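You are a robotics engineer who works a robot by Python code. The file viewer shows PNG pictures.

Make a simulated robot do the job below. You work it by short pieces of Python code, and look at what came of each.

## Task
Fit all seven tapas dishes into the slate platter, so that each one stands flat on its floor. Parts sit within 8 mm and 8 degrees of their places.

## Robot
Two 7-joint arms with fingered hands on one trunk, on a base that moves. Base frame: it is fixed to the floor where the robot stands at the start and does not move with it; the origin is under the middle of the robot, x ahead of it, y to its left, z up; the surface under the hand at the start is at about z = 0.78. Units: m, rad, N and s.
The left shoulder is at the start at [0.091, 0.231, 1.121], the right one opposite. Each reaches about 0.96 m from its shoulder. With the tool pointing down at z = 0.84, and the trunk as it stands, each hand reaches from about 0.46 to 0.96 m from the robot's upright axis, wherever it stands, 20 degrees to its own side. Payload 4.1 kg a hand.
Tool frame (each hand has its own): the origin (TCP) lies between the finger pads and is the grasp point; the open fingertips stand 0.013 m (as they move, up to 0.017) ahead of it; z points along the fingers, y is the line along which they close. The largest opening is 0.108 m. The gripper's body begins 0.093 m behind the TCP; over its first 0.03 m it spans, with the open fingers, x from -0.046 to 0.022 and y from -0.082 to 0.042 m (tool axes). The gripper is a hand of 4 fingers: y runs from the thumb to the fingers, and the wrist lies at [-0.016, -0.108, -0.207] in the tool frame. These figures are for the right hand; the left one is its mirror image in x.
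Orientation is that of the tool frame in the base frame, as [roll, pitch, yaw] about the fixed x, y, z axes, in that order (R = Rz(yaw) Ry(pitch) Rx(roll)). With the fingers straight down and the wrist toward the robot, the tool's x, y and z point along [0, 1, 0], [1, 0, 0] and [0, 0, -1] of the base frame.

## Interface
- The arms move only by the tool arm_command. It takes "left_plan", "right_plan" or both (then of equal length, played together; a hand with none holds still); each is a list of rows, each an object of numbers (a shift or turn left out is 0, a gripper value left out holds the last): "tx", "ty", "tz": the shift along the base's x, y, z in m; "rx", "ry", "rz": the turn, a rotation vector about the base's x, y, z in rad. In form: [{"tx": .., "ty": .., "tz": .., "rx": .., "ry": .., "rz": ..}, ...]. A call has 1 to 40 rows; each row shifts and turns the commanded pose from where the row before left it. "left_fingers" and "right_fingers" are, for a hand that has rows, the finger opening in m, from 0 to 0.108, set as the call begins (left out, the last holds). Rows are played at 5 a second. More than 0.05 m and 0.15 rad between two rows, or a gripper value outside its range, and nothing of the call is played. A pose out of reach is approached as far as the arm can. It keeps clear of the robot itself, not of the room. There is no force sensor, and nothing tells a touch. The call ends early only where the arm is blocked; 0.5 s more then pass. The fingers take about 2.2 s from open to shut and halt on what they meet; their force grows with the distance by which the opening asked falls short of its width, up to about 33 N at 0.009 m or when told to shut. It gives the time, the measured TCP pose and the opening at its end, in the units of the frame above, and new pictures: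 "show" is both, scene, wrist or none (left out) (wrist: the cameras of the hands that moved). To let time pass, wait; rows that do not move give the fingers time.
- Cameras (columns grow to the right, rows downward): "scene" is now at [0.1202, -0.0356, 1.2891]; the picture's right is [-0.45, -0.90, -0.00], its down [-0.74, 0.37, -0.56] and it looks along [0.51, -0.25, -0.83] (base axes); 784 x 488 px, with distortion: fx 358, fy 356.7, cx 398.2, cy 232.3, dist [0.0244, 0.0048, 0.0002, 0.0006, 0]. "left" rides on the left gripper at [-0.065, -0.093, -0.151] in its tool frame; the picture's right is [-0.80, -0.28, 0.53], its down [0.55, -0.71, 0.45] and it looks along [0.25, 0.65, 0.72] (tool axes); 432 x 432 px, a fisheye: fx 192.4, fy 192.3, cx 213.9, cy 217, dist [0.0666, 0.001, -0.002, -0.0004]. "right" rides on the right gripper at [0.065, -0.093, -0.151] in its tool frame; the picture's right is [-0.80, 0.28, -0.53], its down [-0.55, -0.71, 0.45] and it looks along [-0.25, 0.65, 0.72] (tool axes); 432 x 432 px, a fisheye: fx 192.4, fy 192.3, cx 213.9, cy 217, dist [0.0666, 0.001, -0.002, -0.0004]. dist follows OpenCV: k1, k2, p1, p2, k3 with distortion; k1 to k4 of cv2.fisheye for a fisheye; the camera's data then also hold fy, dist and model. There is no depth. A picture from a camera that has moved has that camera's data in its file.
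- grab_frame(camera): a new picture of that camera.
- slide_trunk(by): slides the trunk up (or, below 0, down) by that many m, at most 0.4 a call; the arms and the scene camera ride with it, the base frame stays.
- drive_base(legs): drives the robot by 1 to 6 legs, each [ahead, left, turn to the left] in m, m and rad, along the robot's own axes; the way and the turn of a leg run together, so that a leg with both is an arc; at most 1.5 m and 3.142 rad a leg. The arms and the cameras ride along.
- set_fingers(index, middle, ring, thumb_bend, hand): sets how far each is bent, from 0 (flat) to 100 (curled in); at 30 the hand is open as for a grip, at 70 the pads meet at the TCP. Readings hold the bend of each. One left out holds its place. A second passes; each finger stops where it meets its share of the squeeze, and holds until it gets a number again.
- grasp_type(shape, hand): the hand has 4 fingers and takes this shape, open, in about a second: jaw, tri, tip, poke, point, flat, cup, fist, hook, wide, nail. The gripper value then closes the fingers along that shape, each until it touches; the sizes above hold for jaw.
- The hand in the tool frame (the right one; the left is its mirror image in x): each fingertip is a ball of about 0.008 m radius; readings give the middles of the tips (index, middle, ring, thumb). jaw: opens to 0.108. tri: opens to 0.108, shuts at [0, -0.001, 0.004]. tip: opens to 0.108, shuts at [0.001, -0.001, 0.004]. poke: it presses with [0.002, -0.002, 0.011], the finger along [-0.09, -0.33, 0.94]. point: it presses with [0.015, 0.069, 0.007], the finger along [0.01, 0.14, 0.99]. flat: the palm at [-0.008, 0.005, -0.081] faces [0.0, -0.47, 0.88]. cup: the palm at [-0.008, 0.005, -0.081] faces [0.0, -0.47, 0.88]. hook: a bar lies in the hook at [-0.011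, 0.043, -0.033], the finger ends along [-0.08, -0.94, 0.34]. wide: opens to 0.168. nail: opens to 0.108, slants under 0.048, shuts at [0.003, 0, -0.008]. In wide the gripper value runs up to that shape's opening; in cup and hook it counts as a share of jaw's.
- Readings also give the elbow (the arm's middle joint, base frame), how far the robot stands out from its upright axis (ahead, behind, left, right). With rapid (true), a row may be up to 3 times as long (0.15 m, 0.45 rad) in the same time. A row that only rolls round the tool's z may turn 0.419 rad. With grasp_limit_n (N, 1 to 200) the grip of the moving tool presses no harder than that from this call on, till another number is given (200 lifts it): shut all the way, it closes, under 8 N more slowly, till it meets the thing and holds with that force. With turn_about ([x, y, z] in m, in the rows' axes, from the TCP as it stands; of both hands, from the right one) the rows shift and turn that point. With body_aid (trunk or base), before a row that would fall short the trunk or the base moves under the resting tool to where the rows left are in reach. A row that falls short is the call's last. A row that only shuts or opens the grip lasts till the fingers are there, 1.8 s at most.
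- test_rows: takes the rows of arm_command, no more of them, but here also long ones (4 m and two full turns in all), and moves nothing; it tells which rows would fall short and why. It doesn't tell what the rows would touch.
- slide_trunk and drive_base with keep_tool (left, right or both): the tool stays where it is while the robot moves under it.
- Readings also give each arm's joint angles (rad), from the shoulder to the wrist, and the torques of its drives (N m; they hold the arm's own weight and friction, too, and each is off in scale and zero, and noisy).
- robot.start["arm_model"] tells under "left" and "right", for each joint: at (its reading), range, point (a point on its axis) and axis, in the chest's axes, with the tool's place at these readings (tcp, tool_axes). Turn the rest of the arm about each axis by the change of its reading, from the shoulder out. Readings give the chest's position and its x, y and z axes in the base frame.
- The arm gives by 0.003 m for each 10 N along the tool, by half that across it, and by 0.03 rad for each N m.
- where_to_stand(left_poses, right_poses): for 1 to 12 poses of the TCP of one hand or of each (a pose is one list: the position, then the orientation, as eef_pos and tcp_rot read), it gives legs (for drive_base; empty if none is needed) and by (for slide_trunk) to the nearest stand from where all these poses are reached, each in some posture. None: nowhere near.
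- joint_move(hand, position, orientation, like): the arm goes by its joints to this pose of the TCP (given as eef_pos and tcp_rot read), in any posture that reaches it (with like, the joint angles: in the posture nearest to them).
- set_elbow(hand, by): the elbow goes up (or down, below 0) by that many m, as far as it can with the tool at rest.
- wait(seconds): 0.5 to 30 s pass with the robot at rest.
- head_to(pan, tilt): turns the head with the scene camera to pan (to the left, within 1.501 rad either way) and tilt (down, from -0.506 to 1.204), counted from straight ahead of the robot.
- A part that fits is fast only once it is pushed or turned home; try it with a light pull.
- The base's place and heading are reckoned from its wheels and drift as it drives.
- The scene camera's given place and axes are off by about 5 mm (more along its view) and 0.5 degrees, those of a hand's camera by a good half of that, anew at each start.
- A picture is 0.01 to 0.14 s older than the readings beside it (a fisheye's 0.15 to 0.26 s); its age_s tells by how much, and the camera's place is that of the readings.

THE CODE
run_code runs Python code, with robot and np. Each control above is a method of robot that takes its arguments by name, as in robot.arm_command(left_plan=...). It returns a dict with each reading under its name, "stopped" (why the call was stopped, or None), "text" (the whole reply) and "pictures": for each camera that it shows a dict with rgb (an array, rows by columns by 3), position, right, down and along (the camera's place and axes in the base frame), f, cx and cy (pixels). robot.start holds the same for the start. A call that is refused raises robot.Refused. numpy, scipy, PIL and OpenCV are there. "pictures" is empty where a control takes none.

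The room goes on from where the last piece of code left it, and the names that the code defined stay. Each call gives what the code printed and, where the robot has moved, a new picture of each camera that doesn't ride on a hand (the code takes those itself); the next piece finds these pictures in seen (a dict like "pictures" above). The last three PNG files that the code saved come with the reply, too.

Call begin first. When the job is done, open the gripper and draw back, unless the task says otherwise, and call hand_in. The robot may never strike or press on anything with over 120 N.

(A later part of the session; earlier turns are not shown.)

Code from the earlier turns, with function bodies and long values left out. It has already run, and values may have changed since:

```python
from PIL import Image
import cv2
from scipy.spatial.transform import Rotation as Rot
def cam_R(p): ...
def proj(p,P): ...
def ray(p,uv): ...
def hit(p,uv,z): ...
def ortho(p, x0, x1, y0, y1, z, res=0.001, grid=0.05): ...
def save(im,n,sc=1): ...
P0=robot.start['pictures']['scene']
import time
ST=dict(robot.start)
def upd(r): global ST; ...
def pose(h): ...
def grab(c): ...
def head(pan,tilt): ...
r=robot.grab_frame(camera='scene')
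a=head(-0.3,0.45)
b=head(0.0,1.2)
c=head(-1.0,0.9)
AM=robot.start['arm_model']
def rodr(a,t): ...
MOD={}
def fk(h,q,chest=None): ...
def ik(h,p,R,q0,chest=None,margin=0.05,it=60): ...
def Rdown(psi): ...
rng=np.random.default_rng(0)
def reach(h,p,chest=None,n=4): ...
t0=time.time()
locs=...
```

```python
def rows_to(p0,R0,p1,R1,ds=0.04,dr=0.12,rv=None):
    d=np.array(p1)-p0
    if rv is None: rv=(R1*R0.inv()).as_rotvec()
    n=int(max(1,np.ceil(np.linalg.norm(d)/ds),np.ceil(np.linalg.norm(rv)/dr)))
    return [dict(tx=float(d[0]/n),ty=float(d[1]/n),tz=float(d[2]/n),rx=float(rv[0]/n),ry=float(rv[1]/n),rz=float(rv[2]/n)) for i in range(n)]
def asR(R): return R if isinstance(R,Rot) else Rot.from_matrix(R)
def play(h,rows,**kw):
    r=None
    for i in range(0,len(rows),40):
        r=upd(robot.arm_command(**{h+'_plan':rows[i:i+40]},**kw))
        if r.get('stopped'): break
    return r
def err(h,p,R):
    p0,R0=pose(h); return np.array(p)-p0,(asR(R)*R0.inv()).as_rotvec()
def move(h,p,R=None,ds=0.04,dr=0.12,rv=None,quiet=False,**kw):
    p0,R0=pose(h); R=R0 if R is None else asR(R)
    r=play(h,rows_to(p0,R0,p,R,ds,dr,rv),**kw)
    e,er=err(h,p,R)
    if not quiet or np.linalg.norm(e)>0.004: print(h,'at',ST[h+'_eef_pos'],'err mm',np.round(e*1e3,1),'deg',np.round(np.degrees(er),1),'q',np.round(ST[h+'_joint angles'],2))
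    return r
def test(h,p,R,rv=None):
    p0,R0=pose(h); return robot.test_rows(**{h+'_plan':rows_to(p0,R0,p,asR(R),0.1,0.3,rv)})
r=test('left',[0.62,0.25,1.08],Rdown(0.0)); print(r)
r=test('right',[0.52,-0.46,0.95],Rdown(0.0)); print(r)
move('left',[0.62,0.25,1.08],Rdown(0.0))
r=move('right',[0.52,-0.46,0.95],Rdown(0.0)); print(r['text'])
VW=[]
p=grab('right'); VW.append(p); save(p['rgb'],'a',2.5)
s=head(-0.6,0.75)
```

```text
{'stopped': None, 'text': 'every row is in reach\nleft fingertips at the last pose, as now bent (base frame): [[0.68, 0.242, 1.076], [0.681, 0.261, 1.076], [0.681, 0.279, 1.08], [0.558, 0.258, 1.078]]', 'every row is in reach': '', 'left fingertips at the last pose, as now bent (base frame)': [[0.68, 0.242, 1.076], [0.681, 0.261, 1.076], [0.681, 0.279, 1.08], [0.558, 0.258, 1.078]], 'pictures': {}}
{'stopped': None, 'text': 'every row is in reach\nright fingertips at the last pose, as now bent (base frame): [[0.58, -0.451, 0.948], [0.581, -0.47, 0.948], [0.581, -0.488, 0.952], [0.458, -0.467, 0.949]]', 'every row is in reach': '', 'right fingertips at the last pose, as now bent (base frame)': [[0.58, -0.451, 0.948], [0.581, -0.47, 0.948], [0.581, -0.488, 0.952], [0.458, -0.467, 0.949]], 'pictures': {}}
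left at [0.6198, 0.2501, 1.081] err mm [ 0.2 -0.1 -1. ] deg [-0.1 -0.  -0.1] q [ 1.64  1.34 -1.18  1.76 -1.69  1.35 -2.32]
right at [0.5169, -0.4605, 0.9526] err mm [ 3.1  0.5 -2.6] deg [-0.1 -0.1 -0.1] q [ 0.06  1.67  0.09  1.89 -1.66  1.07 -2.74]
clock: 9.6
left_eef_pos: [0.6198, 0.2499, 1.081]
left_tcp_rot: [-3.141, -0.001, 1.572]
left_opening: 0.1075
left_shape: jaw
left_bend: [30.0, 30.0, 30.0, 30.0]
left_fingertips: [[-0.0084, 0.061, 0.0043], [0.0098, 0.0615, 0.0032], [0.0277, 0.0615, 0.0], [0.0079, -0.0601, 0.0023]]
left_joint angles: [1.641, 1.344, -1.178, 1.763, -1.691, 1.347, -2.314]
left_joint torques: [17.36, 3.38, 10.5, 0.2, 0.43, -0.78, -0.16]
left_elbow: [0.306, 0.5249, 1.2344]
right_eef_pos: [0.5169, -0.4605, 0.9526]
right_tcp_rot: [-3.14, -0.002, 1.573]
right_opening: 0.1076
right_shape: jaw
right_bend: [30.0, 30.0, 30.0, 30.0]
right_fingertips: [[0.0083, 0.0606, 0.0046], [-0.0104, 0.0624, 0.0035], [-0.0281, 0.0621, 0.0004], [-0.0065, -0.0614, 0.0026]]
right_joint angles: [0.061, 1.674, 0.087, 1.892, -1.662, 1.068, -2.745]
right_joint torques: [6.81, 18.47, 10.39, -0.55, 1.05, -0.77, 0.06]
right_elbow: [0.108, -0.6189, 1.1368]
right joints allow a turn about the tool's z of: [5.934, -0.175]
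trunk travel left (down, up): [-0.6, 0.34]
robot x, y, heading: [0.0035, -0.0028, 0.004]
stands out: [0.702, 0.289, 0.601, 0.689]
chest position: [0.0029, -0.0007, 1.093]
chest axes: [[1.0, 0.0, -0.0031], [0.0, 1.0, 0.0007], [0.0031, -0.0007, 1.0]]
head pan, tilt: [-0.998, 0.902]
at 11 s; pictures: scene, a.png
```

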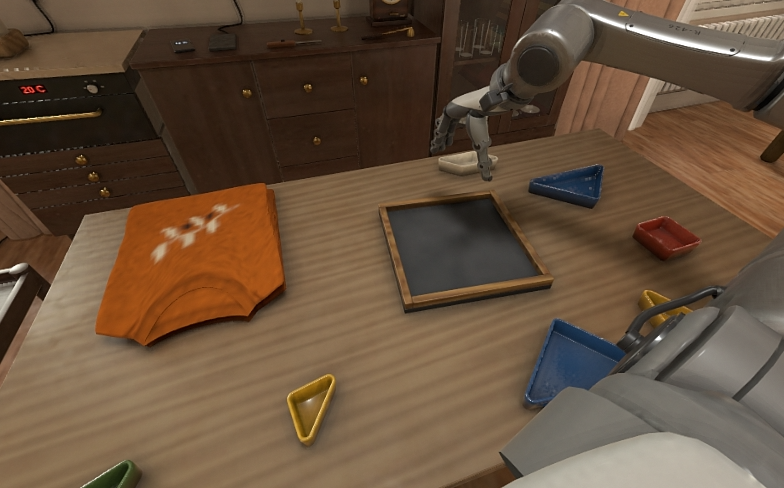

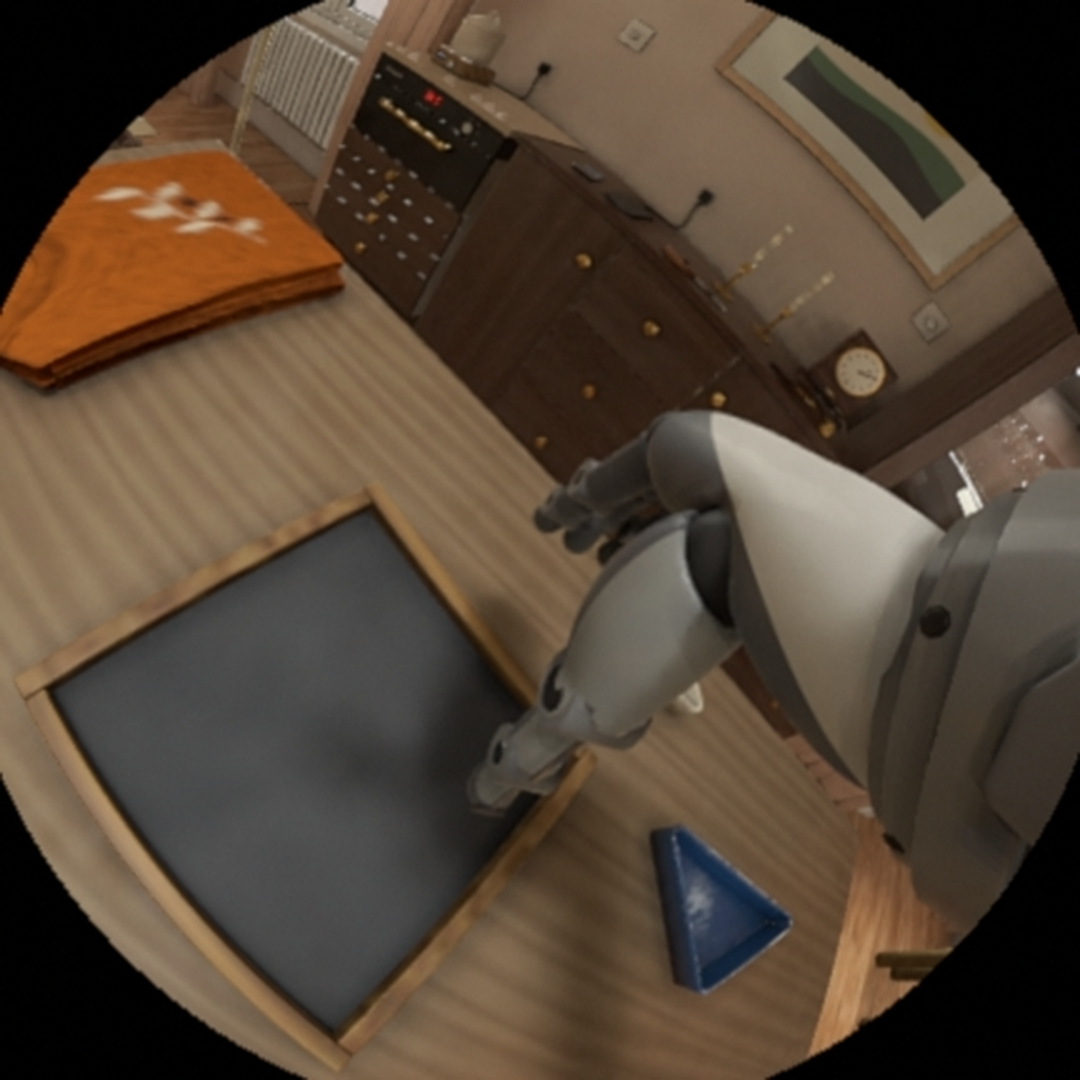

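```python
r=upd(robot.wait(seconds=1)); print(ST['right_eef_pos'],ST['right_joint angles'])
for sgn in (1,-1):
    rows=[dict(rz=sgn*np.radians(10)) for i in range(36)]
    r=robot.test_rows(right_plan=rows); print(sgn,r['text'])
```

```text
[0.517, -0.4606, 0.9524] [0.061, 1.674, 0.086, 1.892, -1.662, 1.068, -2.745]
1 right hand would fall short: row 2, 3, 4, 5, 6, 7, 8, 9, 10, 11, 12, 13, 14, 15, 16, 17, 18, 19 (row 2: joint 7 at its end (1 is at the shoulder); short by 0.001 m and 0.175 rad; another posture of the arm reaches the last pose; with body_aid the robot looks for a place from which the rows are in reach)
right fingertips at the last pose, as now bent (base frame): [[0.579, -0.45, 0.948], [0.58, -0.469, 0.948], [0.58, -0.487, 0.952], [0.457, -0.466, 0.949]]
-1 right hand would fall short: row 35, 36 (row 35: joint 7 at its end (1 is at the shoulder); short by 0.0 m and 0.105 rad; another posture of the arm reaches the last pose; with body_aid the robot looks for a place from which the rows are in reach)
right fingertips at the last pose, as now bent (base frame): [[0.579, -0.45, 0.948], [0.58, -0.469, 0.948], [0.58, -0.487, 0.952], [0.457, -0.466, 0.949]]
at 12 s; pictures: scene
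```

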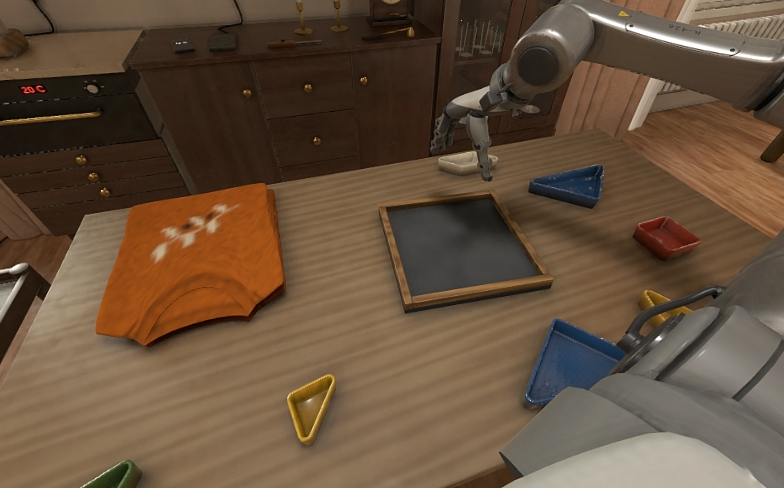

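```python
PSI={'right':0.0,'left':0.0}
def psi_of(h):
    y=pose(h)[1].as_matrix()[:,1]; a=np.degrees(np.arctan2(y[1],y[0]))
    return a+360*np.round((PSI[h]-a)/360)
def plan_go(h,p,psi,ds=0.04,dr=0.12,tilt=None,p0=None,R0=None,ps0=None):
    if p0 is None:
        p0,R0=pose(h); ps0=psi_of(h)
    t0=(Rot.from_matrix(Rdown(np.radians(ps0))).inv()*R0).as_rotvec()
    t1=np.zeros(3) if tilt is None else np.array(tilt)
    d=np.array(p)-p0
    n=int(max(1,np.ceil(np.linalg.norm(d)/ds),np.ceil((abs(np.radians(psi-ps0))+np.linalg.norm(t1-t0))/dr)))
    rows=[];Rp=R0
    for i in range(1,n+1):
        f=i/n
        Ri=Rot.from_matrix(Rdown(np.radians(ps0+(psi-ps0)*f)))*Rot.from_rotvec(t0+(t1-t0)*f)
        rv=(Ri*Rp.inv()).as_rotvec(); Rp=Ri
        rows.append(dict(tx=float(d[0]/n),ty=float(d[1]/n),tz=float(d[2]/n),rx=float(rv[0]),ry=float(rv[1]),rz=float(rv[2])))
    return rows,Rp
def go(h,p,psi=None,ds=0.04,dr=0.12,tilt=None,quiet=False,check=True,**kw):
    if psi is None: psi=PSI[h]
    rows,R=plan_go(h,p,psi,ds,dr,tilt)
    if check and len(rows)>3:
        rr,_=plan_go(h,p,psi,0.05,0.2,tilt)
        t=robot.test_rows(**{h+'_plan':rr})['text']
        if not t.startswith('every row'):
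            print('NOT MOVED:',t.split('\n')[0]); raise RuntimeError('unreachable')
    r=play(h,rows,**kw); PSI[h]=psi
    e,er=err(h,p,R)
    if not quiet or np.linalg.norm(e)>0.004: print(h,'at',ST[h+'_eef_pos'],'psi',round(psi_of(h),1),'err mm',np.round(e*1e3,1),'deg',np.round(np.degrees(er),1),'q',np.round(ST[h+'_joint angles'],2))
    return r
def viewpos(t,psi,z,off=(0.06,-0.035),h='right'):
    R=Rdown(np.radians(psi)); sx=1 if h=='right' else -1
    q=np.array([t[0],t[1],0])-R@np.array([sx*off[0],off[1],0]); q[2]=z; return q
def snap(h='right'):
    upd(robot.wait(seconds=0.5)); p=grab(h); VW.append(p); return p
go('right',[0.52,-0.46,0.95],0)
go('right',[0.52,-0.46,0.95],0)
ims=[]
for psi in (-20,-80,-140,-200,-260):
    go('right',viewpos((0.48,-0.43),psi,0.94),psi)
    p=snap(); ims.append(p['rgb'])
save(np.vstack([np.hstack(ims[:3]),np.hstack(ims[3:]+[ims[0]*0])]),'a',1.3)
print(ST['chest position'])
```

```text
right at [0.5209, -0.4586, 0.9485] psi 0.1 err mm [-0.9 -1.4  1.5] deg [ 0.1  0.2 -0.1] q [ 0.1   1.67  0.05  1.89 -1.68  1.07 -2.74]
right at [0.5194, -0.4605, 0.9514] psi -0.4 err mm [ 0.6  0.5 -1.4] deg [0.  0.1 0.4] q [ 0.09  1.67  0.06  1.89 -1.68  1.07 -2.73]
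right at [0.4935, -0.4977, 0.9383] psi -19.9 err mm [-1.1 -0.7  1.7] deg [-0.2 -0.1 -0.1] q [-0.2   1.69  0.33  1.96 -1.85  1.16 -2.35]
right at [0.4273, -0.4752, 0.9415] psi -80.3 err mm [-0.3  0.3 -1.5] deg [ 0.3 -0.2  0.3] q [-0.45  2.29  0.29  2.08 -1.66  1.36 -1.  ]
right at [0.4148, -0.4063, 0.9397] psi -140.1 err mm [-0.2 -0.2  0.3] deg [ 0.1 -0.1  0.1] q [-0.84  2.5   0.58  1.83 -1.09  1.62 -0.2 ]
right at [0.4678, -0.3605, 0.9396] psi -199.6 err mm [-0.2 -1.1  0.4] deg [ 0.3 -0.1 -0.4] q [-1.02  2.56  0.59  1.52 -0.52  1.57  0.45]
right at [0.5328, -0.385, 0.9403] psi -259.9 err mm [ 0.2 -0.1 -0.3] deg [ 0.2 -0.1 -0.1] q [-1.05  2.44  0.5   1.45 -0.14  1.22  1.07]
[0.0029, 0.0001, 1.0929]
at 26 s; pictures: scene, a.png
```

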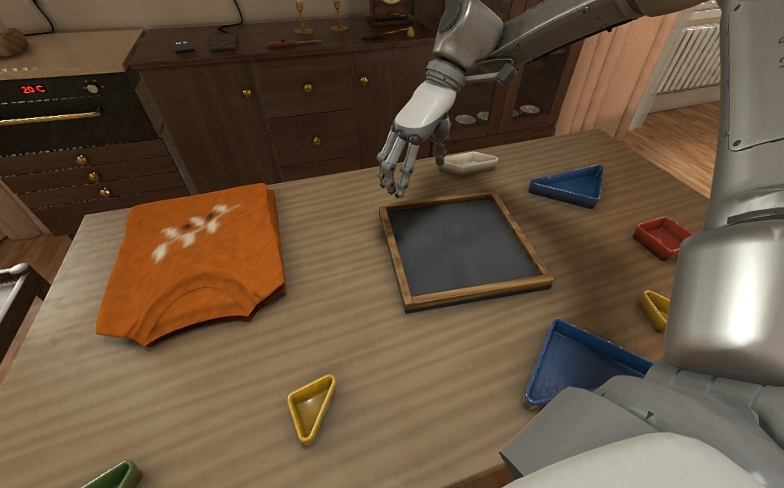

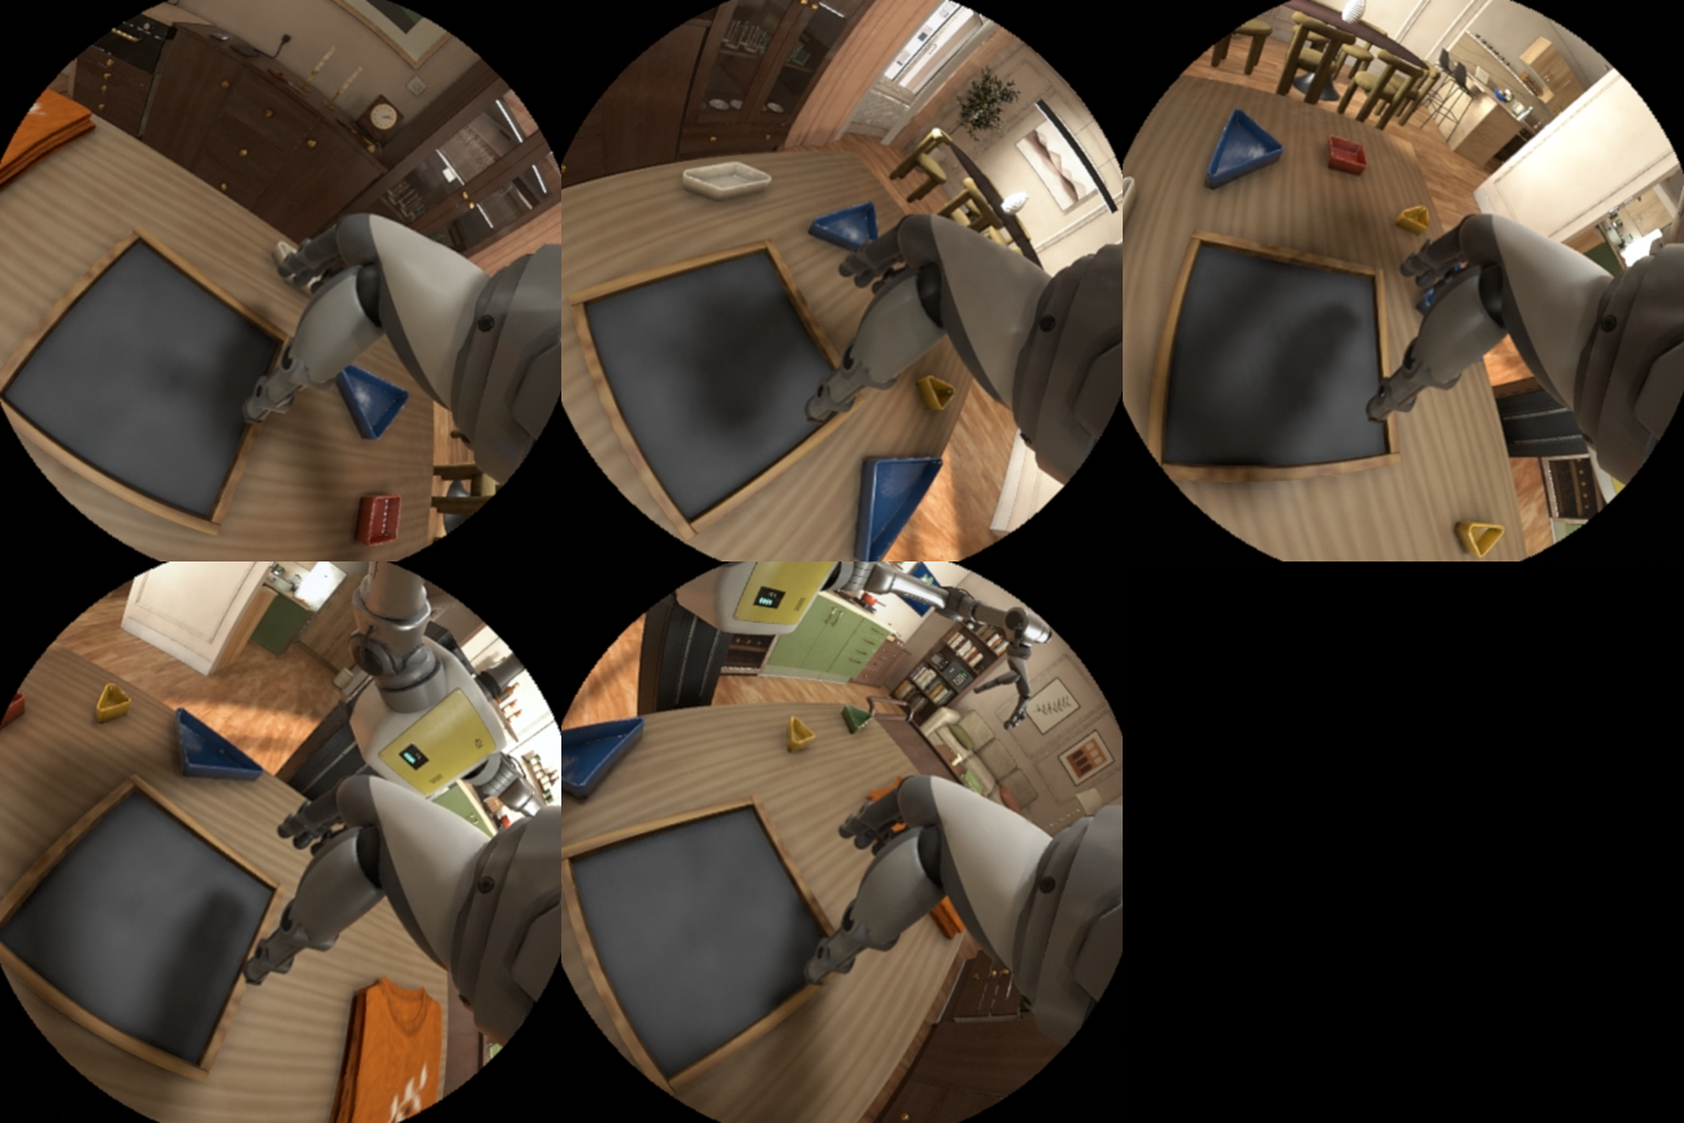

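```python
def sheet(ims,n='a',cols=3,sc=1.3):
    ims=list(ims)
    while len(ims)%cols: ims.append(ims[0]*0)
    save(np.vstack([np.hstack(ims[i:i+cols]) for i in range(0,len(ims),cols)]),n,sc)
ims=[]
for t,psi in [('plat',-160),('white',-110),('white',-50),('white',-10),('blueF',-20),('blueF',-75),('blueF',-130),('red',-150),('red',-90),('red',-40),('yelN',-70),('yelN',-130)]:
    try:
        go('right',viewpos(locs[t],psi,0.89 if t!='plat' else 0.90),psi)
    except RuntimeError: continue
    p=snap(); p['tag']=t; ims.append(p['rgb'])
sheet(ims[:6],'a');sheet(ims[6:],'b')
```

```text
right at [0.425, -0.3849, 0.8998] psi -159.9 err mm [ 1.6 -0.7  0.2] deg [-0.3  0.5 -0.1] q [-1.    2.55  0.61  1.73 -0.91  1.54  0.04]
NOT MOVED: right hand would fall short: row 4, 5, 6, 7 (row 4: joint 1, 2 at its end (1 is at the shoulder); short by 0.026 m and 0.052 rad; another posture of the arm reaches the last pose; with body_aid the robot looks for a place from which the rows are in reach)
NOT MOVED: right hand would fall short: row 9, 10 (row 9: joint 1, 2 at its end (1 is at the shoulder); short by 0.021 m and 0.087 rad; another posture of the arm reaches the last pose; with body_aid the robot looks for a place from which the rows are in reach)
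NOT MOVED: right hand would fall short: row 12, 13, 14 (row 12: joint 1, 2 at its end (1 is at the shoulder); short by 0.021 m and 0.105 rad; another posture of the arm reaches the last pose; with body_aid the robot looks for a place from which the rows are in reach)
NOT MOVED: right hand would fall short: row 12, 13 (row 12: joint 7 at its end (1 is at the shoulder); short by 0.016 m and 0.087 rad; another posture of the arm reaches the last pose; with body_aid the robot looks for a place from which the rows are in reach)
right at [0.4207, -0.8395, 0.8878] psi -75.2 err mm [0.4 0.2 2.2] deg [-0.1  0.2  0.2] q [-0.81  1.9   0.35  1.17 -1.65  0.89 -2.09]
right at [0.4014, -0.7771, 0.8922] psi -129.7 err mm [ 0.1 -1.1 -2.2] deg [ 0.1 -0.3 -0.3] q [-1.01  2.22  0.28  1.13 -1.36  1.32 -1.18]
right at [0.1795, -0.7462, 0.8892] psi -149.8 err mm [0.2 0.7 0.8] deg [-0.2  0.4 -0.2] q [-1.    1.41  0.97  1.65 -2.04  2.01 -0.96]
right at [0.1804, -0.8129, 0.8898] psi -90.2 err mm [-0.4 -2.1  0.2] deg [0.3 0.4 0.2] q [-0.89  1.09  1.17  1.72 -2.3   1.54 -2.16]
NOT MOVED: right hand would fall short: row 5 (row 5: joint 1, 7 at its end (1 is at the shoulder); short by 0.009 m and 0.14 rad; another posture of the arm reaches the last pose; with body_aid the robot looks for a place from which the rows are in reach)
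right at [0.1048, -0.663, 0.8901] psi -69.8 err mm [ 0.8 -0.4 -0.1] deg [-0.2 -0.3 -0.2] q [-0.94  0.66  1.41  2.21 -2.15  1.62 -2.53]
NOT MOVED: right hand would fall short: row 5, 6 (row 5: joint 1, 6 at its end (1 is at the shoulder); short by 0.004 m and 0.035 rad; another posture of the arm reaches the last pose; with body_aid the robot looks for a place from which the rows are in reach)
Traceback (most recent call last):
  File "code8", line 12, in <module>
    sheet(ims[:6],'a');sheet(ims[6:],'b')
                       ~~~~~^^^^^^^^^^^^^
  File "code8", line 5, in sheet
    save(np.vstack([np.hstack(ims[i:i+cols]) for i in range(0,len(ims),cols)]),n,sc)
         ~~~~~~~~~^^^^^^^^^^^^^^^^^^^^^^^^^^^^^^^^^^^^^^^^^^^^^^^^^^^^^^^^^^^^
ValueError: need at least one array to concatenate
at 45 s; pictures: scene, a.png
```

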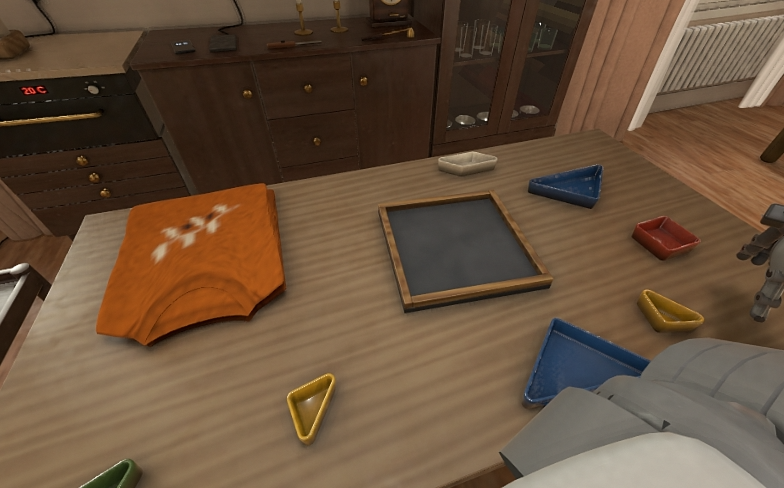

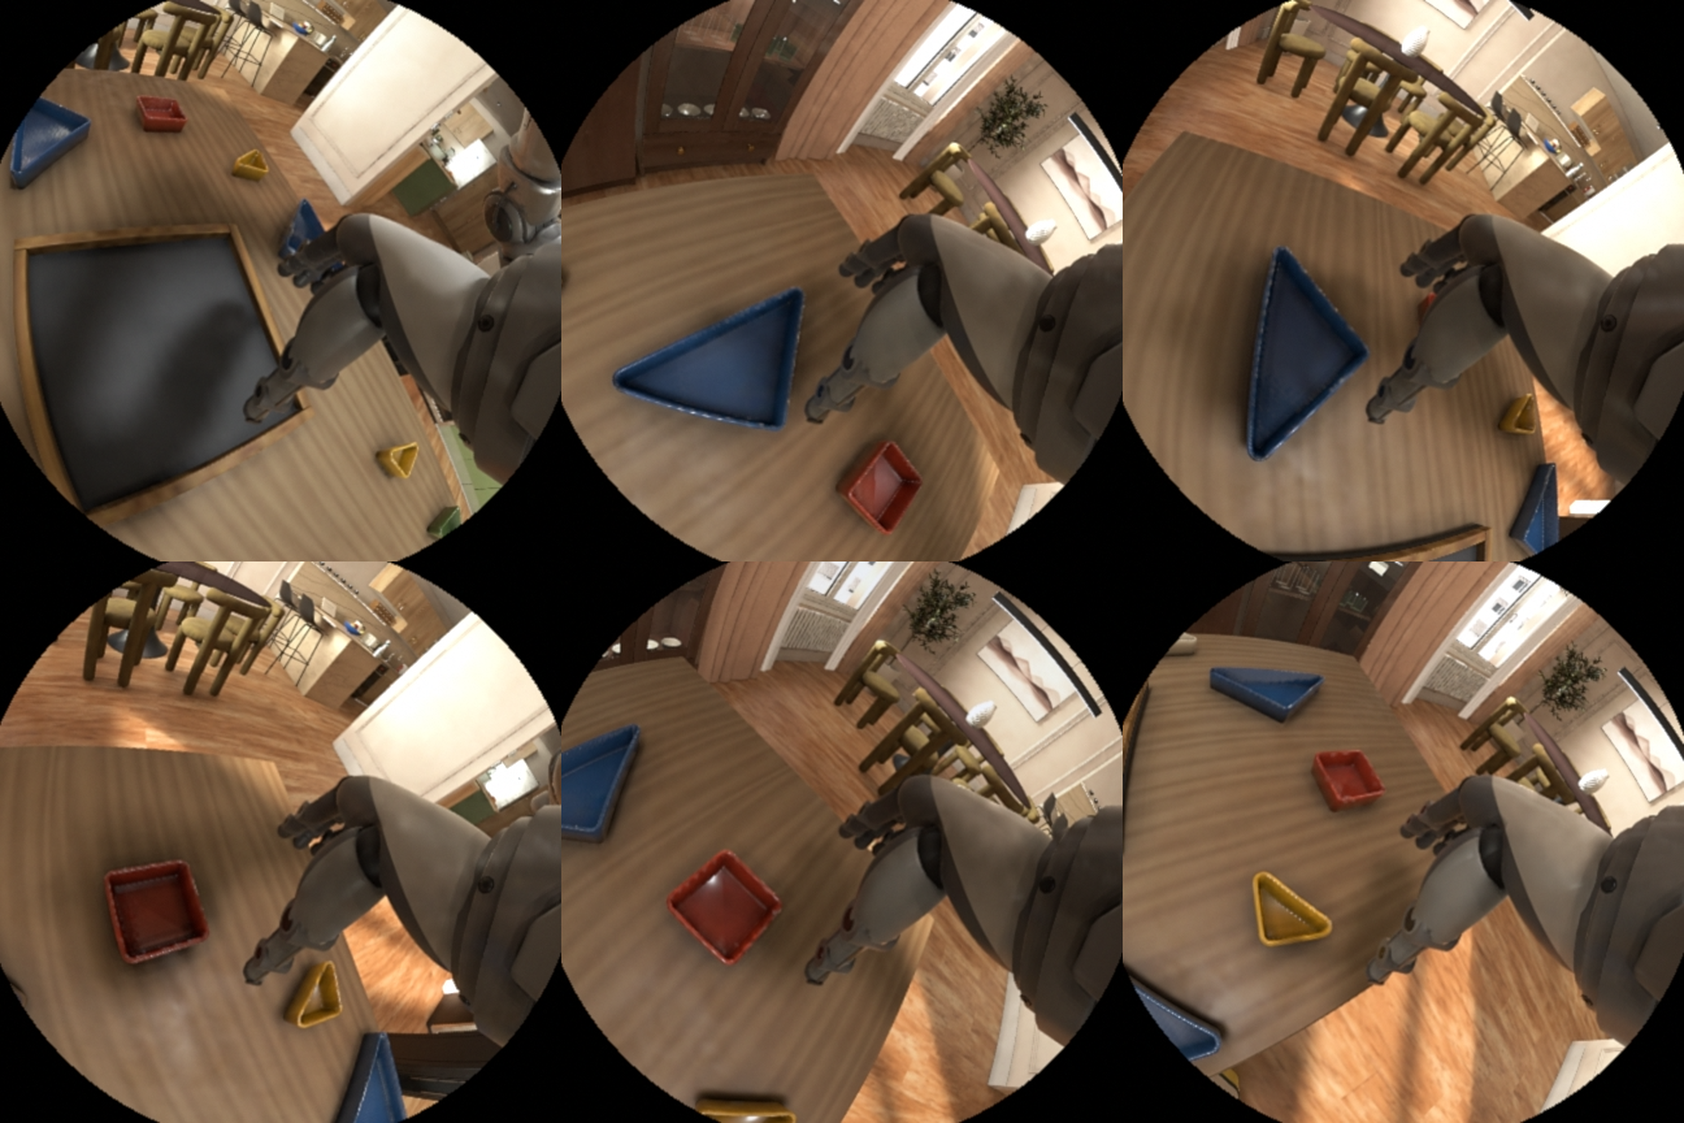

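```python
SV=[]
for pan,tilt in [(-0.6,0.75),(-0.85,0.8),(-0.2,0.95),(0.2,1.0),(-0.7,0.65)]:
    SV.append(head(pan,tilt))
def margin(h,q):
    m=MOD[h]; return np.minimum(q-m['rng'][:,0],m['rng'][:,1]-q)
def postures(h,p,psi,n=30,R=None,chest=None):
    m=MOD[h]; out=[]
    R=Rdown(np.radians(psi)) if R is None else R
    for k in range(n):
        q0=rng.uniform(m['rng'][:,0],m['rng'][:,1]) if k else np.array(ST[h+'_joint angles'])
        q,e=ik(h,np.array(p),R,q0,chest,it=50)
        if e<1e-3: out.append((margin(h,q).min(),q,fk(h,q,chest)[2][3]))
    out.sort(key=lambda a:-a[0]); return out
for t,psi in [('white',-50),('blueN',-60),('blueN',-200),('yelN',-130)]:
    print(t,psi)
    for m_,q,el in postures('right',viewpos(locs[t],psi,0.89),psi)[:6]: print('  ',round(m_,2),np.round(q,2),np.round(el,2))
print(ST['right_elbow'])
```

```text
white -50
   1.0 [ 1.06  1.46 -1.25  1.28  1.13 -1.01  1.15] [ 0.25 -0.58  1.13]
   0.88 [ 0.87  1.39 -0.9   1.26  1.02 -1.13  1.08] [ 0.25 -0.58  1.09]
   0.79 [ 1.45  0.49  1.77  0.86 -1.31 -0.99 -0.24] [ 0.46 -0.35  1.09]
   0.76 [ 0.73  1.28 -0.58  1.23  0.87 -1.25  0.97] [ 0.25 -0.58  1.05]
   0.6 [ 0.67  1.08 -0.18  1.18  0.6  -1.41  0.78] [ 0.28 -0.55  0.99]
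   0.5 [ 0.75  0.8   0.26  1.09  0.17 -1.5   0.47] [ 0.33 -0.48  0.94]
blueN -60
blueN -200
   0.1 [-0.93  1.8   0.62  2.42 -1.04  1.52  0.98] [ 0.06 -0.61  1.19]
   0.08 [-1.07  1.81  0.75  2.41 -1.05  1.5   0.96] [ 0.06 -0.61  1.2 ]
   0.07 [-0.33  1.55  0.19  2.44 -1.08  1.78  1.16] [ 0.05 -0.62  1.09]
   0.07 [-0.24  1.43  0.17  2.45 -1.09  1.89  1.24] [ 0.06 -0.62  1.04]
   0.05 [-0.19  1.36  0.17  2.45 -1.09  1.95  1.29] [ 0.06 -0.61  1.02]
   0.05 [-0.19  1.36  0.17  2.45 -1.09  1.96  1.3 ] [ 0.06 -0.61  1.01]
yelN -130
   0.14 [ 2.4   1.02  2.22  2.37 -2.28  0.28  0.28] [ 0.28 -0.43  1.39]
   0.12 [ 2.3   0.97  1.87  2.39 -0.73 -0.27 -1.47] [ 0.3  -0.42  1.38]
   0.09 [ 0.63  0.42  1.46  2.37 -1.13 -1.92 -0.07] [ 0.31 -0.4   0.83]
   0.06 [ 0.6   0.42  1.44  2.37 -1.12 -1.95 -0.06] [ 0.3  -0.4   0.82]
   0.05 [ 0.59  0.42  1.44  2.37 -1.12 -1.96 -0.05] [ 0.29 -0.4   0.82]
[-0.2243, -0.4544, 0.9423]
at 51 s; pictures: scene
```

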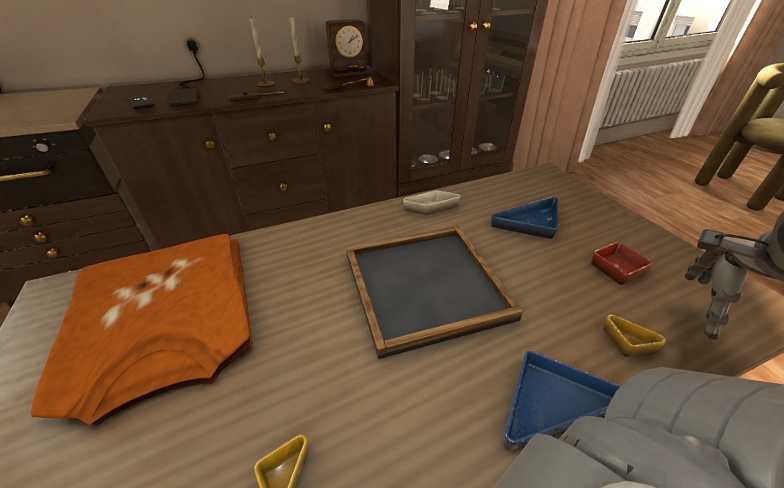

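```python
def crop(p,P,half=60,sc=6):
    uv=proj(p,np.array(P,float)); u,v=uv
    M=np.array([[sc,0,-(u-half)*sc],[0,sc,-(v-half)*sc]],float)
    return cv2.warpAffine(np.ascontiguousarray(p['rgb']),M,(2*half*sc,2*half*sc),flags=cv2.INTER_CUBIC)
for i,p in enumerate(VW): print(i,p.get('tag'),p['position'])
L3=lambda k:(locs[k][0],locs[k][1],0.795)
sheet([crop(VW[9],L3('red'),60,4),crop(VW[10],L3('red'),60,4),crop(VW[11],L3('yelN'),60,4),crop(VW[11],L3('red'),40,6),crop(VW[11],L3('blueF'),60,4),crop(VW[9],L3('yelN'),40,6)],'a',3,1)
sheet([crop(SV[2],L3('yelL'),40,6),crop(SV[3],L3('green'),80,3),crop(SV[1],L3('red'),40,6),crop(SV[1],L3('white'),40,6),crop(SV[0],(0.41,-0.27,0.79),40,6),crop(SV[1],L3('yelN'),40,6)],'b',3,1)
```

```text
0 None [ 0.4243 -0.3947  1.1048]
1 None [ 0.4281 -0.4038  1.0912]
2 None [ 0.4766 -0.3698  1.0901]
3 None [ 0.5281 -0.3947  1.0905]
4 None [ 0.5328 -0.4524  1.0896]
5 None [ 0.4858 -0.4879  1.0917]
6 plat [ 0.5332 -0.4142  1.0507]
7 blueF [ 0.4583 -0.7338  1.0384]
8 blueF [ 0.5126 -0.7461  1.0416]
9 red [ 0.2917 -0.756   1.0419]
10 red [ 0.2455 -0.7189  1.041 ]
11 yelN [ 0.135  -0.5519  1.0411]
at 51 s; pictures: a.png, b.png
```

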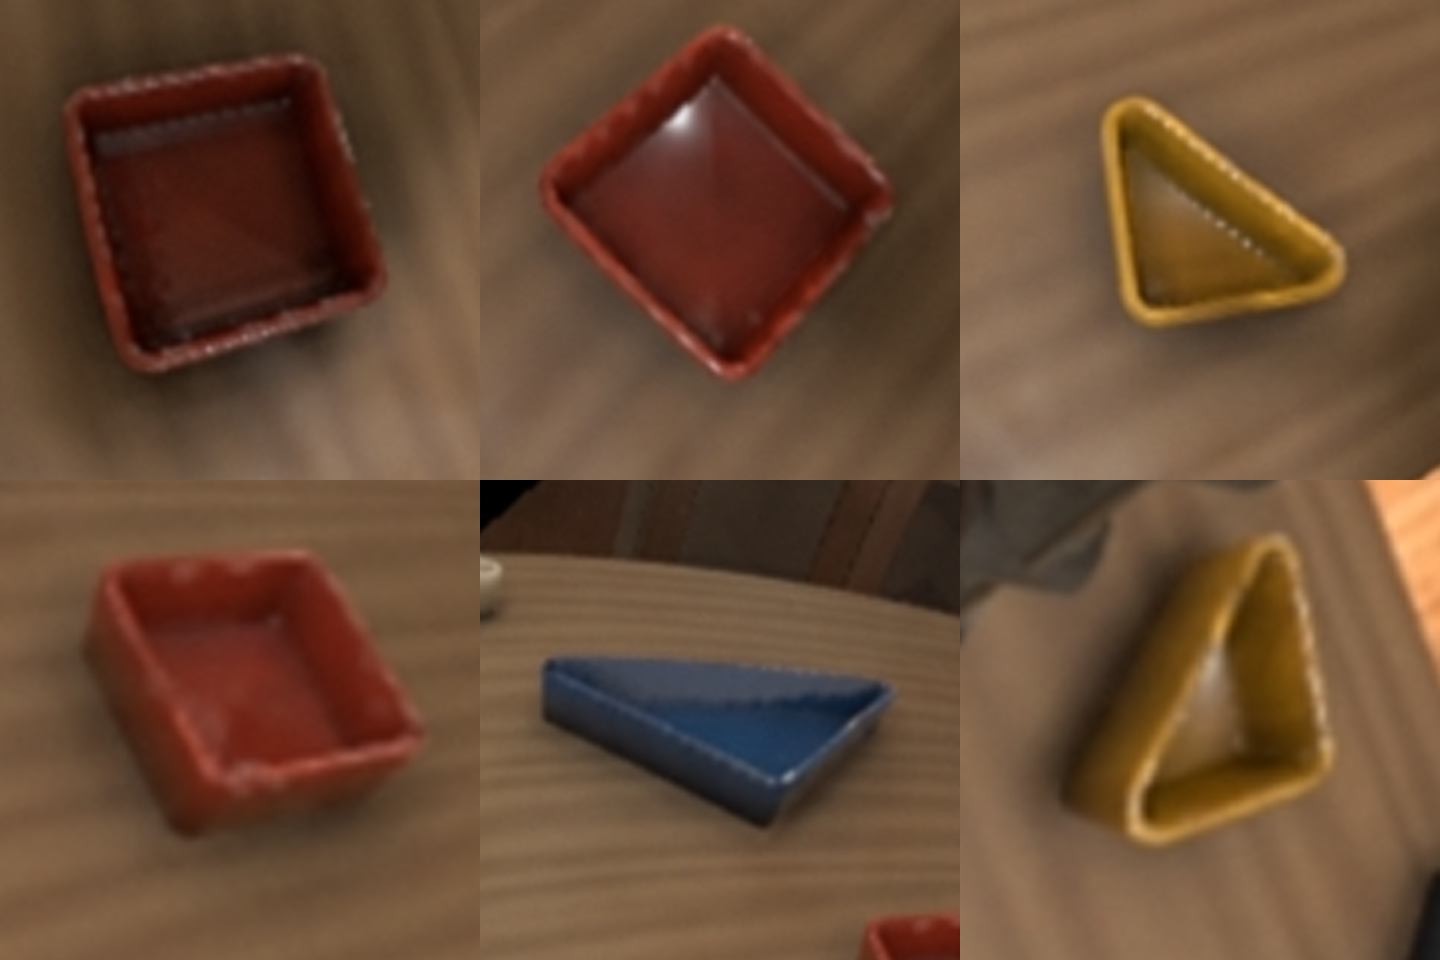

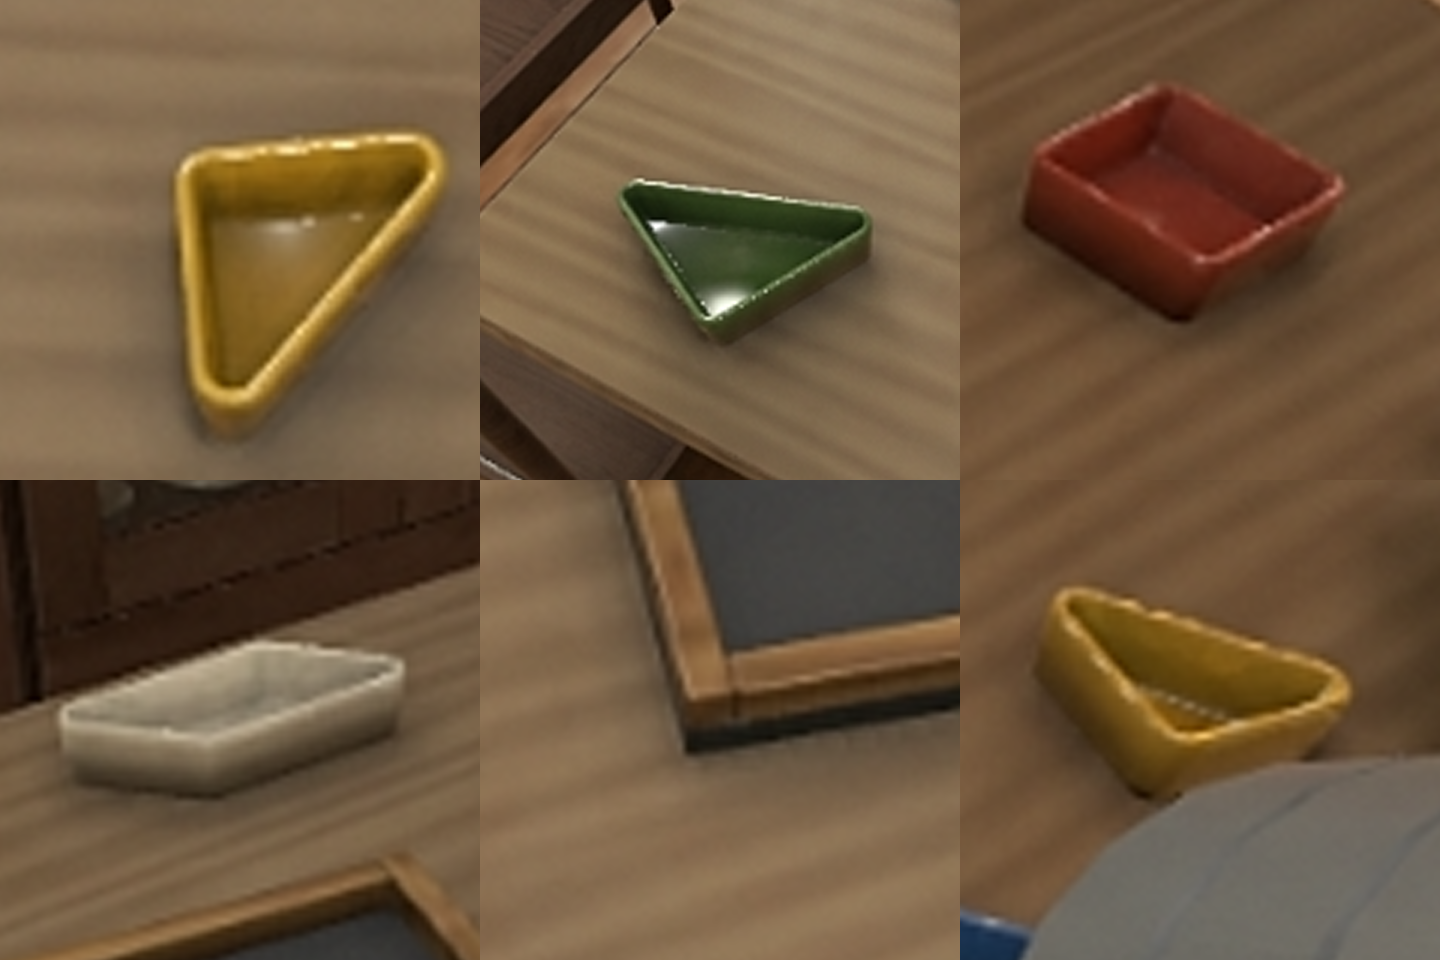

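```python
def eul(psi): return Rot.from_matrix(Rdown(np.radians(psi))).as_euler('xyz').tolist()
def jmove(h,p,psi,like=None):
    kw={} if like is None else dict(like=[float(a) for a in like])
    r=upd(robot.joint_move(hand=h,position=[float(a) for a in p],orientation=eul(psi),**kw)); PSI[h]=psi
    print(h,'jm',ST[h+'_eef_pos'],round(psi_of(h),1),np.round(ST[h+'_joint angles'],2),ST[h+'_elbow'])
    return r
ims=[]
def tryview(h,t,psi,z=0.89,off=(0.06,-0.035)):
    try: go(h,viewpos(locs[t],psi,z,off,h),psi)
    except RuntimeError: return False
    p=snap(h); p['tag']=t; ims.append(p['rgb']); return True
go('right',[0.2,-0.62,0.95],-60)
tryview('right','blueN',-50,0.9,(0.12,-0.1))
go('right',[0.45,-0.55,0.98],-50)
print(ST['right_elbow'])
jmove('right',[0.6,-0.6,0.98],-40,like=[0.7,1.4,-0.6,1.4,-1.9,1.1,-2.0])
tryview('right','white',-20)
tryview('right','white',-60)
tryview('right','white',-100)
for psi in (0,60,120):
    tryview('left','green',psi,0.89)
sheet(ims,'a')
```

```text
right at [0.2016, -0.6196, 0.952] psi -60.2 err mm [-1.6 -0.4 -2. ] deg [ 0.4 -0.3  0.2] q [-0.84  0.95  1.4   2.26 -2.05  1.78 -2.38]
right at [0.1506, -0.5728, 0.9014] psi -50.1 err mm [ 1.8 -0.9 -1.4] deg [-0.3  0.3  0.1] q [-0.91  0.66  1.4   2.4  -1.98  1.62 -2.64]
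right at [0.4538, -0.5484, 0.9775] psi -50.2 err mm [-3.8 -1.6  2.5] deg [ 0.  -0.1  0.2] q [-0.39  1.71  0.63  1.96 -1.94  1.52 -1.93]
[0.0703, -0.6165, 1.1586]
right jm [0.5993, -0.6001, 0.9783] -40.0 [ 0.81  1.65 -0.62  1.5  -1.91  1.29 -2.3 ] [0.1753, -0.6057, 1.1578]
NOT MOVED: right hand would fall short: row 4 (row 4: joint 7 at its end (1 is at the shoulder); short by 0.046 m and 0.087 rad; another posture of the arm reaches the last pose; with body_aid the robot looks for a place from which the rows are in reach)
right at [0.6538, -0.7215, 0.8953] psi -59.9 err mm [ 1.7  1.2 -5.3] deg [-0.6  0.1 -0.1] q [ 0.89  1.4  -0.7   0.97 -2.13  1.24 -2.28]
right at [0.6283, -0.6843, 0.8882] psi -100.1 err mm [-3.5  0.3  1.8] deg [0.2 0.  0.1] q [ 1.02  1.3  -0.79  1.   -2.33  1.71 -1.58]
left at [0.4247, 0.2811, 0.8895] psi 0.1 err mm [ 0.3 -1.1  0.5] deg [-0.1 -0.  -0.1] q [ 1.29  1.66 -1.25  2.51 -2.09  1.15 -1.8 ]
NOT MOVED: left hand would fall short: row 1, 2, 3, 4, 5, 6 (row 1: joint 4 at its end (1 is at the shoulder); short by 0.004 m and 0.07 rad; another posture of the arm reaches the last pose; with body_aid the robot looks for a place from which the rows are in reach)
NOT MOVED: left hand would fall short: row 1, 2, 3, 4, 5, 6, 7, 8, 9, 10 (row 1: joint 4 at its end (1 is at the shoulder); short by 0.004 m and 0.07 rad; another posture of the arm reaches the last pose; with body_aid the robot looks for a place from which the rows are in reach)
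at 65 s; pictures: scene, a.png
```

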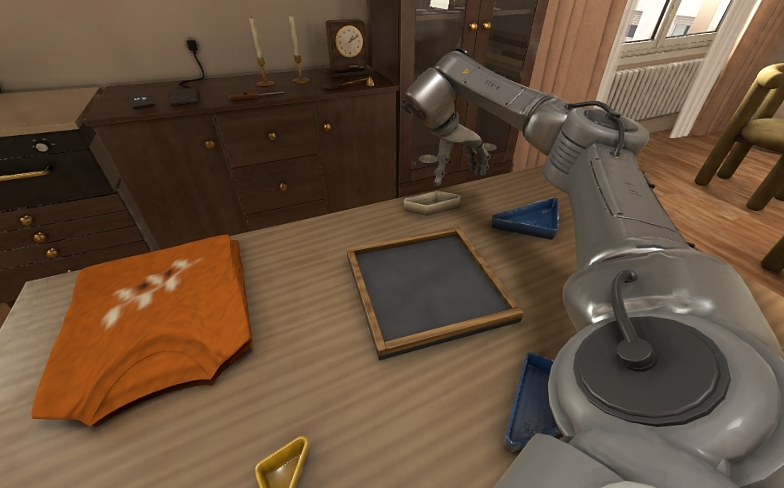

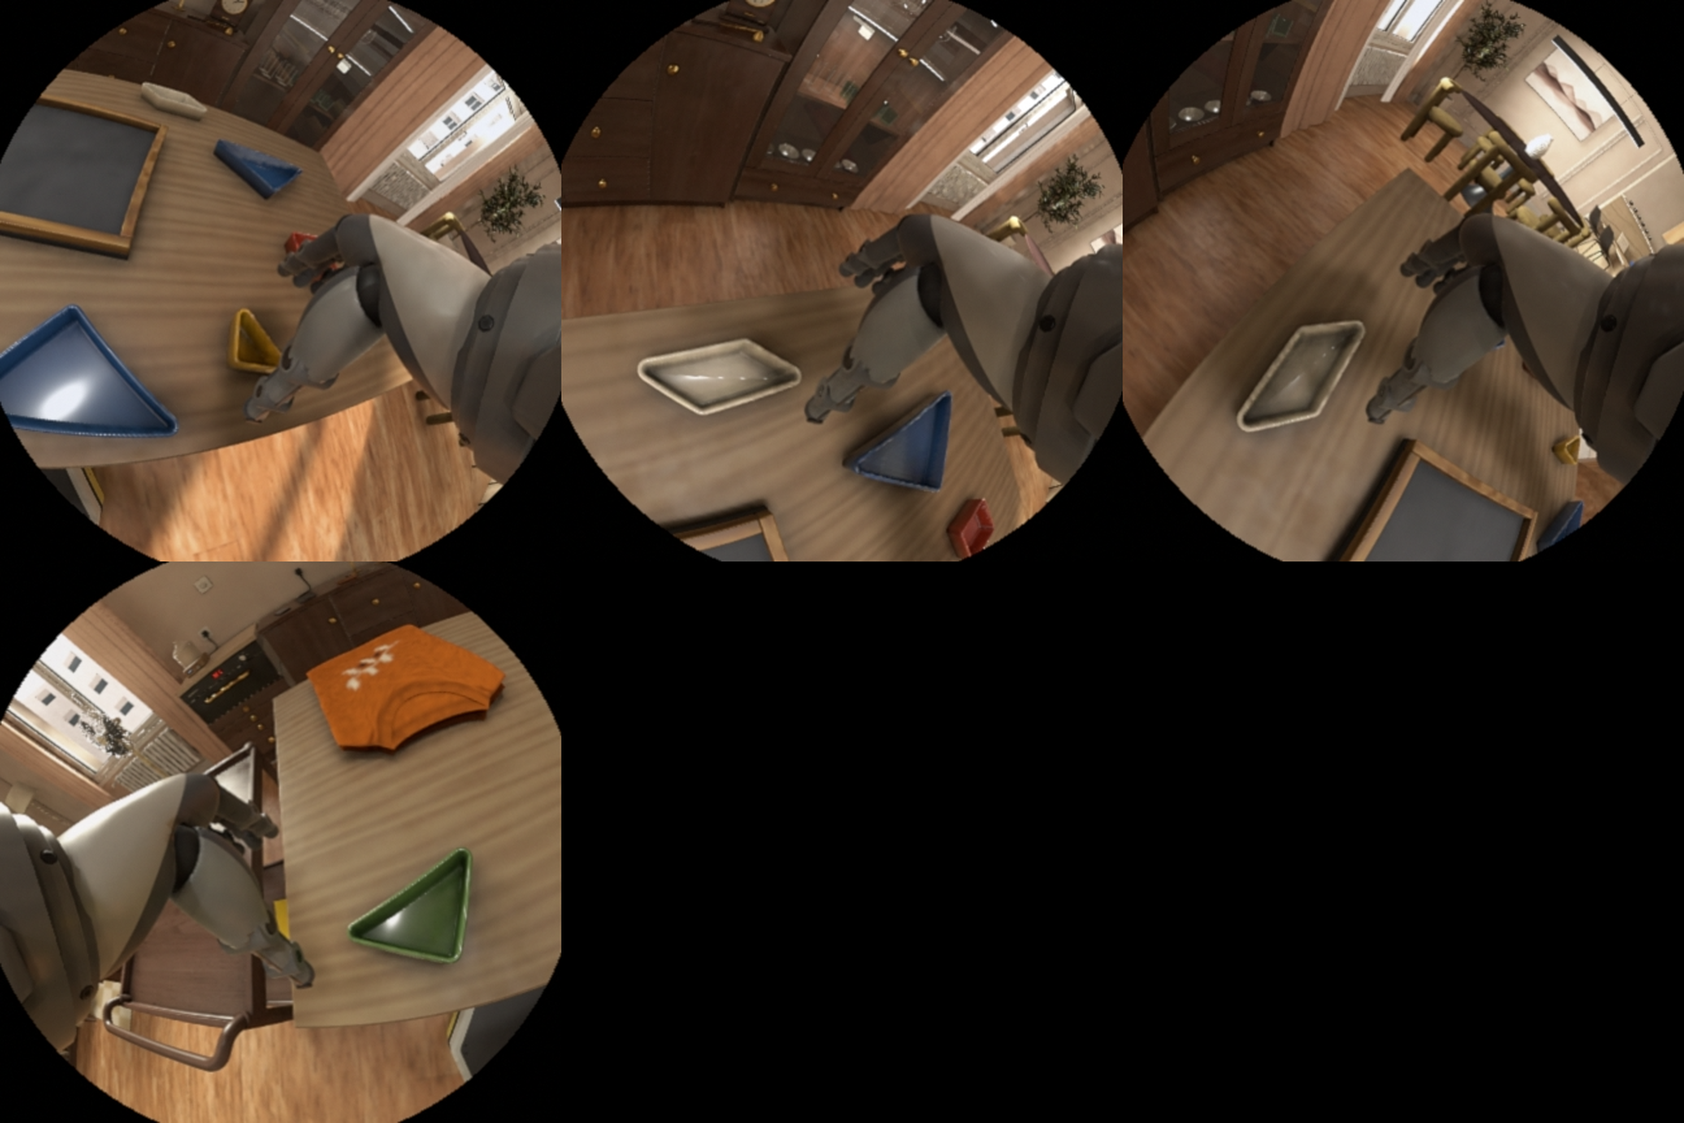

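```python
for i,p in enumerate(VW): print(i,p['cam'],p.get('tag'),p['position'])
def oo(p,c,z=0.81,half=0.13,res=0.0005,grid=0.05): return ortho(p,c[0]-half,c[0]+half,c[1]-half,c[1]+half,z,res,grid)[:int(2*half/res)-1,:int(2*half/res)-1]
sheet([oo(VW[7],locs['blueF']),oo(VW[10],locs['red']),oo(VW[11],locs['yelN']),oo(VW[12],locs['blueN']),oo(VW[13],locs['white']),oo(VW[15],locs['green']),oo(SV[2],locs['yelL']),oo(VW[8],locs['blueF']),oo(VW[14],locs['white'])],'a',3,1)
```

```text
0 right None [ 0.4243 -0.3947  1.1048]
1 right None [ 0.4281 -0.4038  1.0912]
2 right None [ 0.4766 -0.3698  1.0901]
3 right None [ 0.5281 -0.3947  1.0905]
4 right None [ 0.5328 -0.4524  1.0896]
5 right None [ 0.4858 -0.4879  1.0917]
6 right plat [ 0.5332 -0.4142  1.0507]
7 right blueF [ 0.4583 -0.7338  1.0384]
8 right blueF [ 0.5126 -0.7461  1.0416]
9 right red [ 0.2917 -0.756   1.0419]
10 right red [ 0.2455 -0.7189  1.041 ]
11 right yelN [ 0.135  -0.5519  1.0411]
12 right blueN [ 0.139  -0.4599  1.0531]
13 right white [ 0.664  -0.608   1.0459]
14 right white [ 0.7076 -0.6033  1.0378]
15 left green [0.3313 0.2149 1.0401]
at 65 s; pictures: a.png
```

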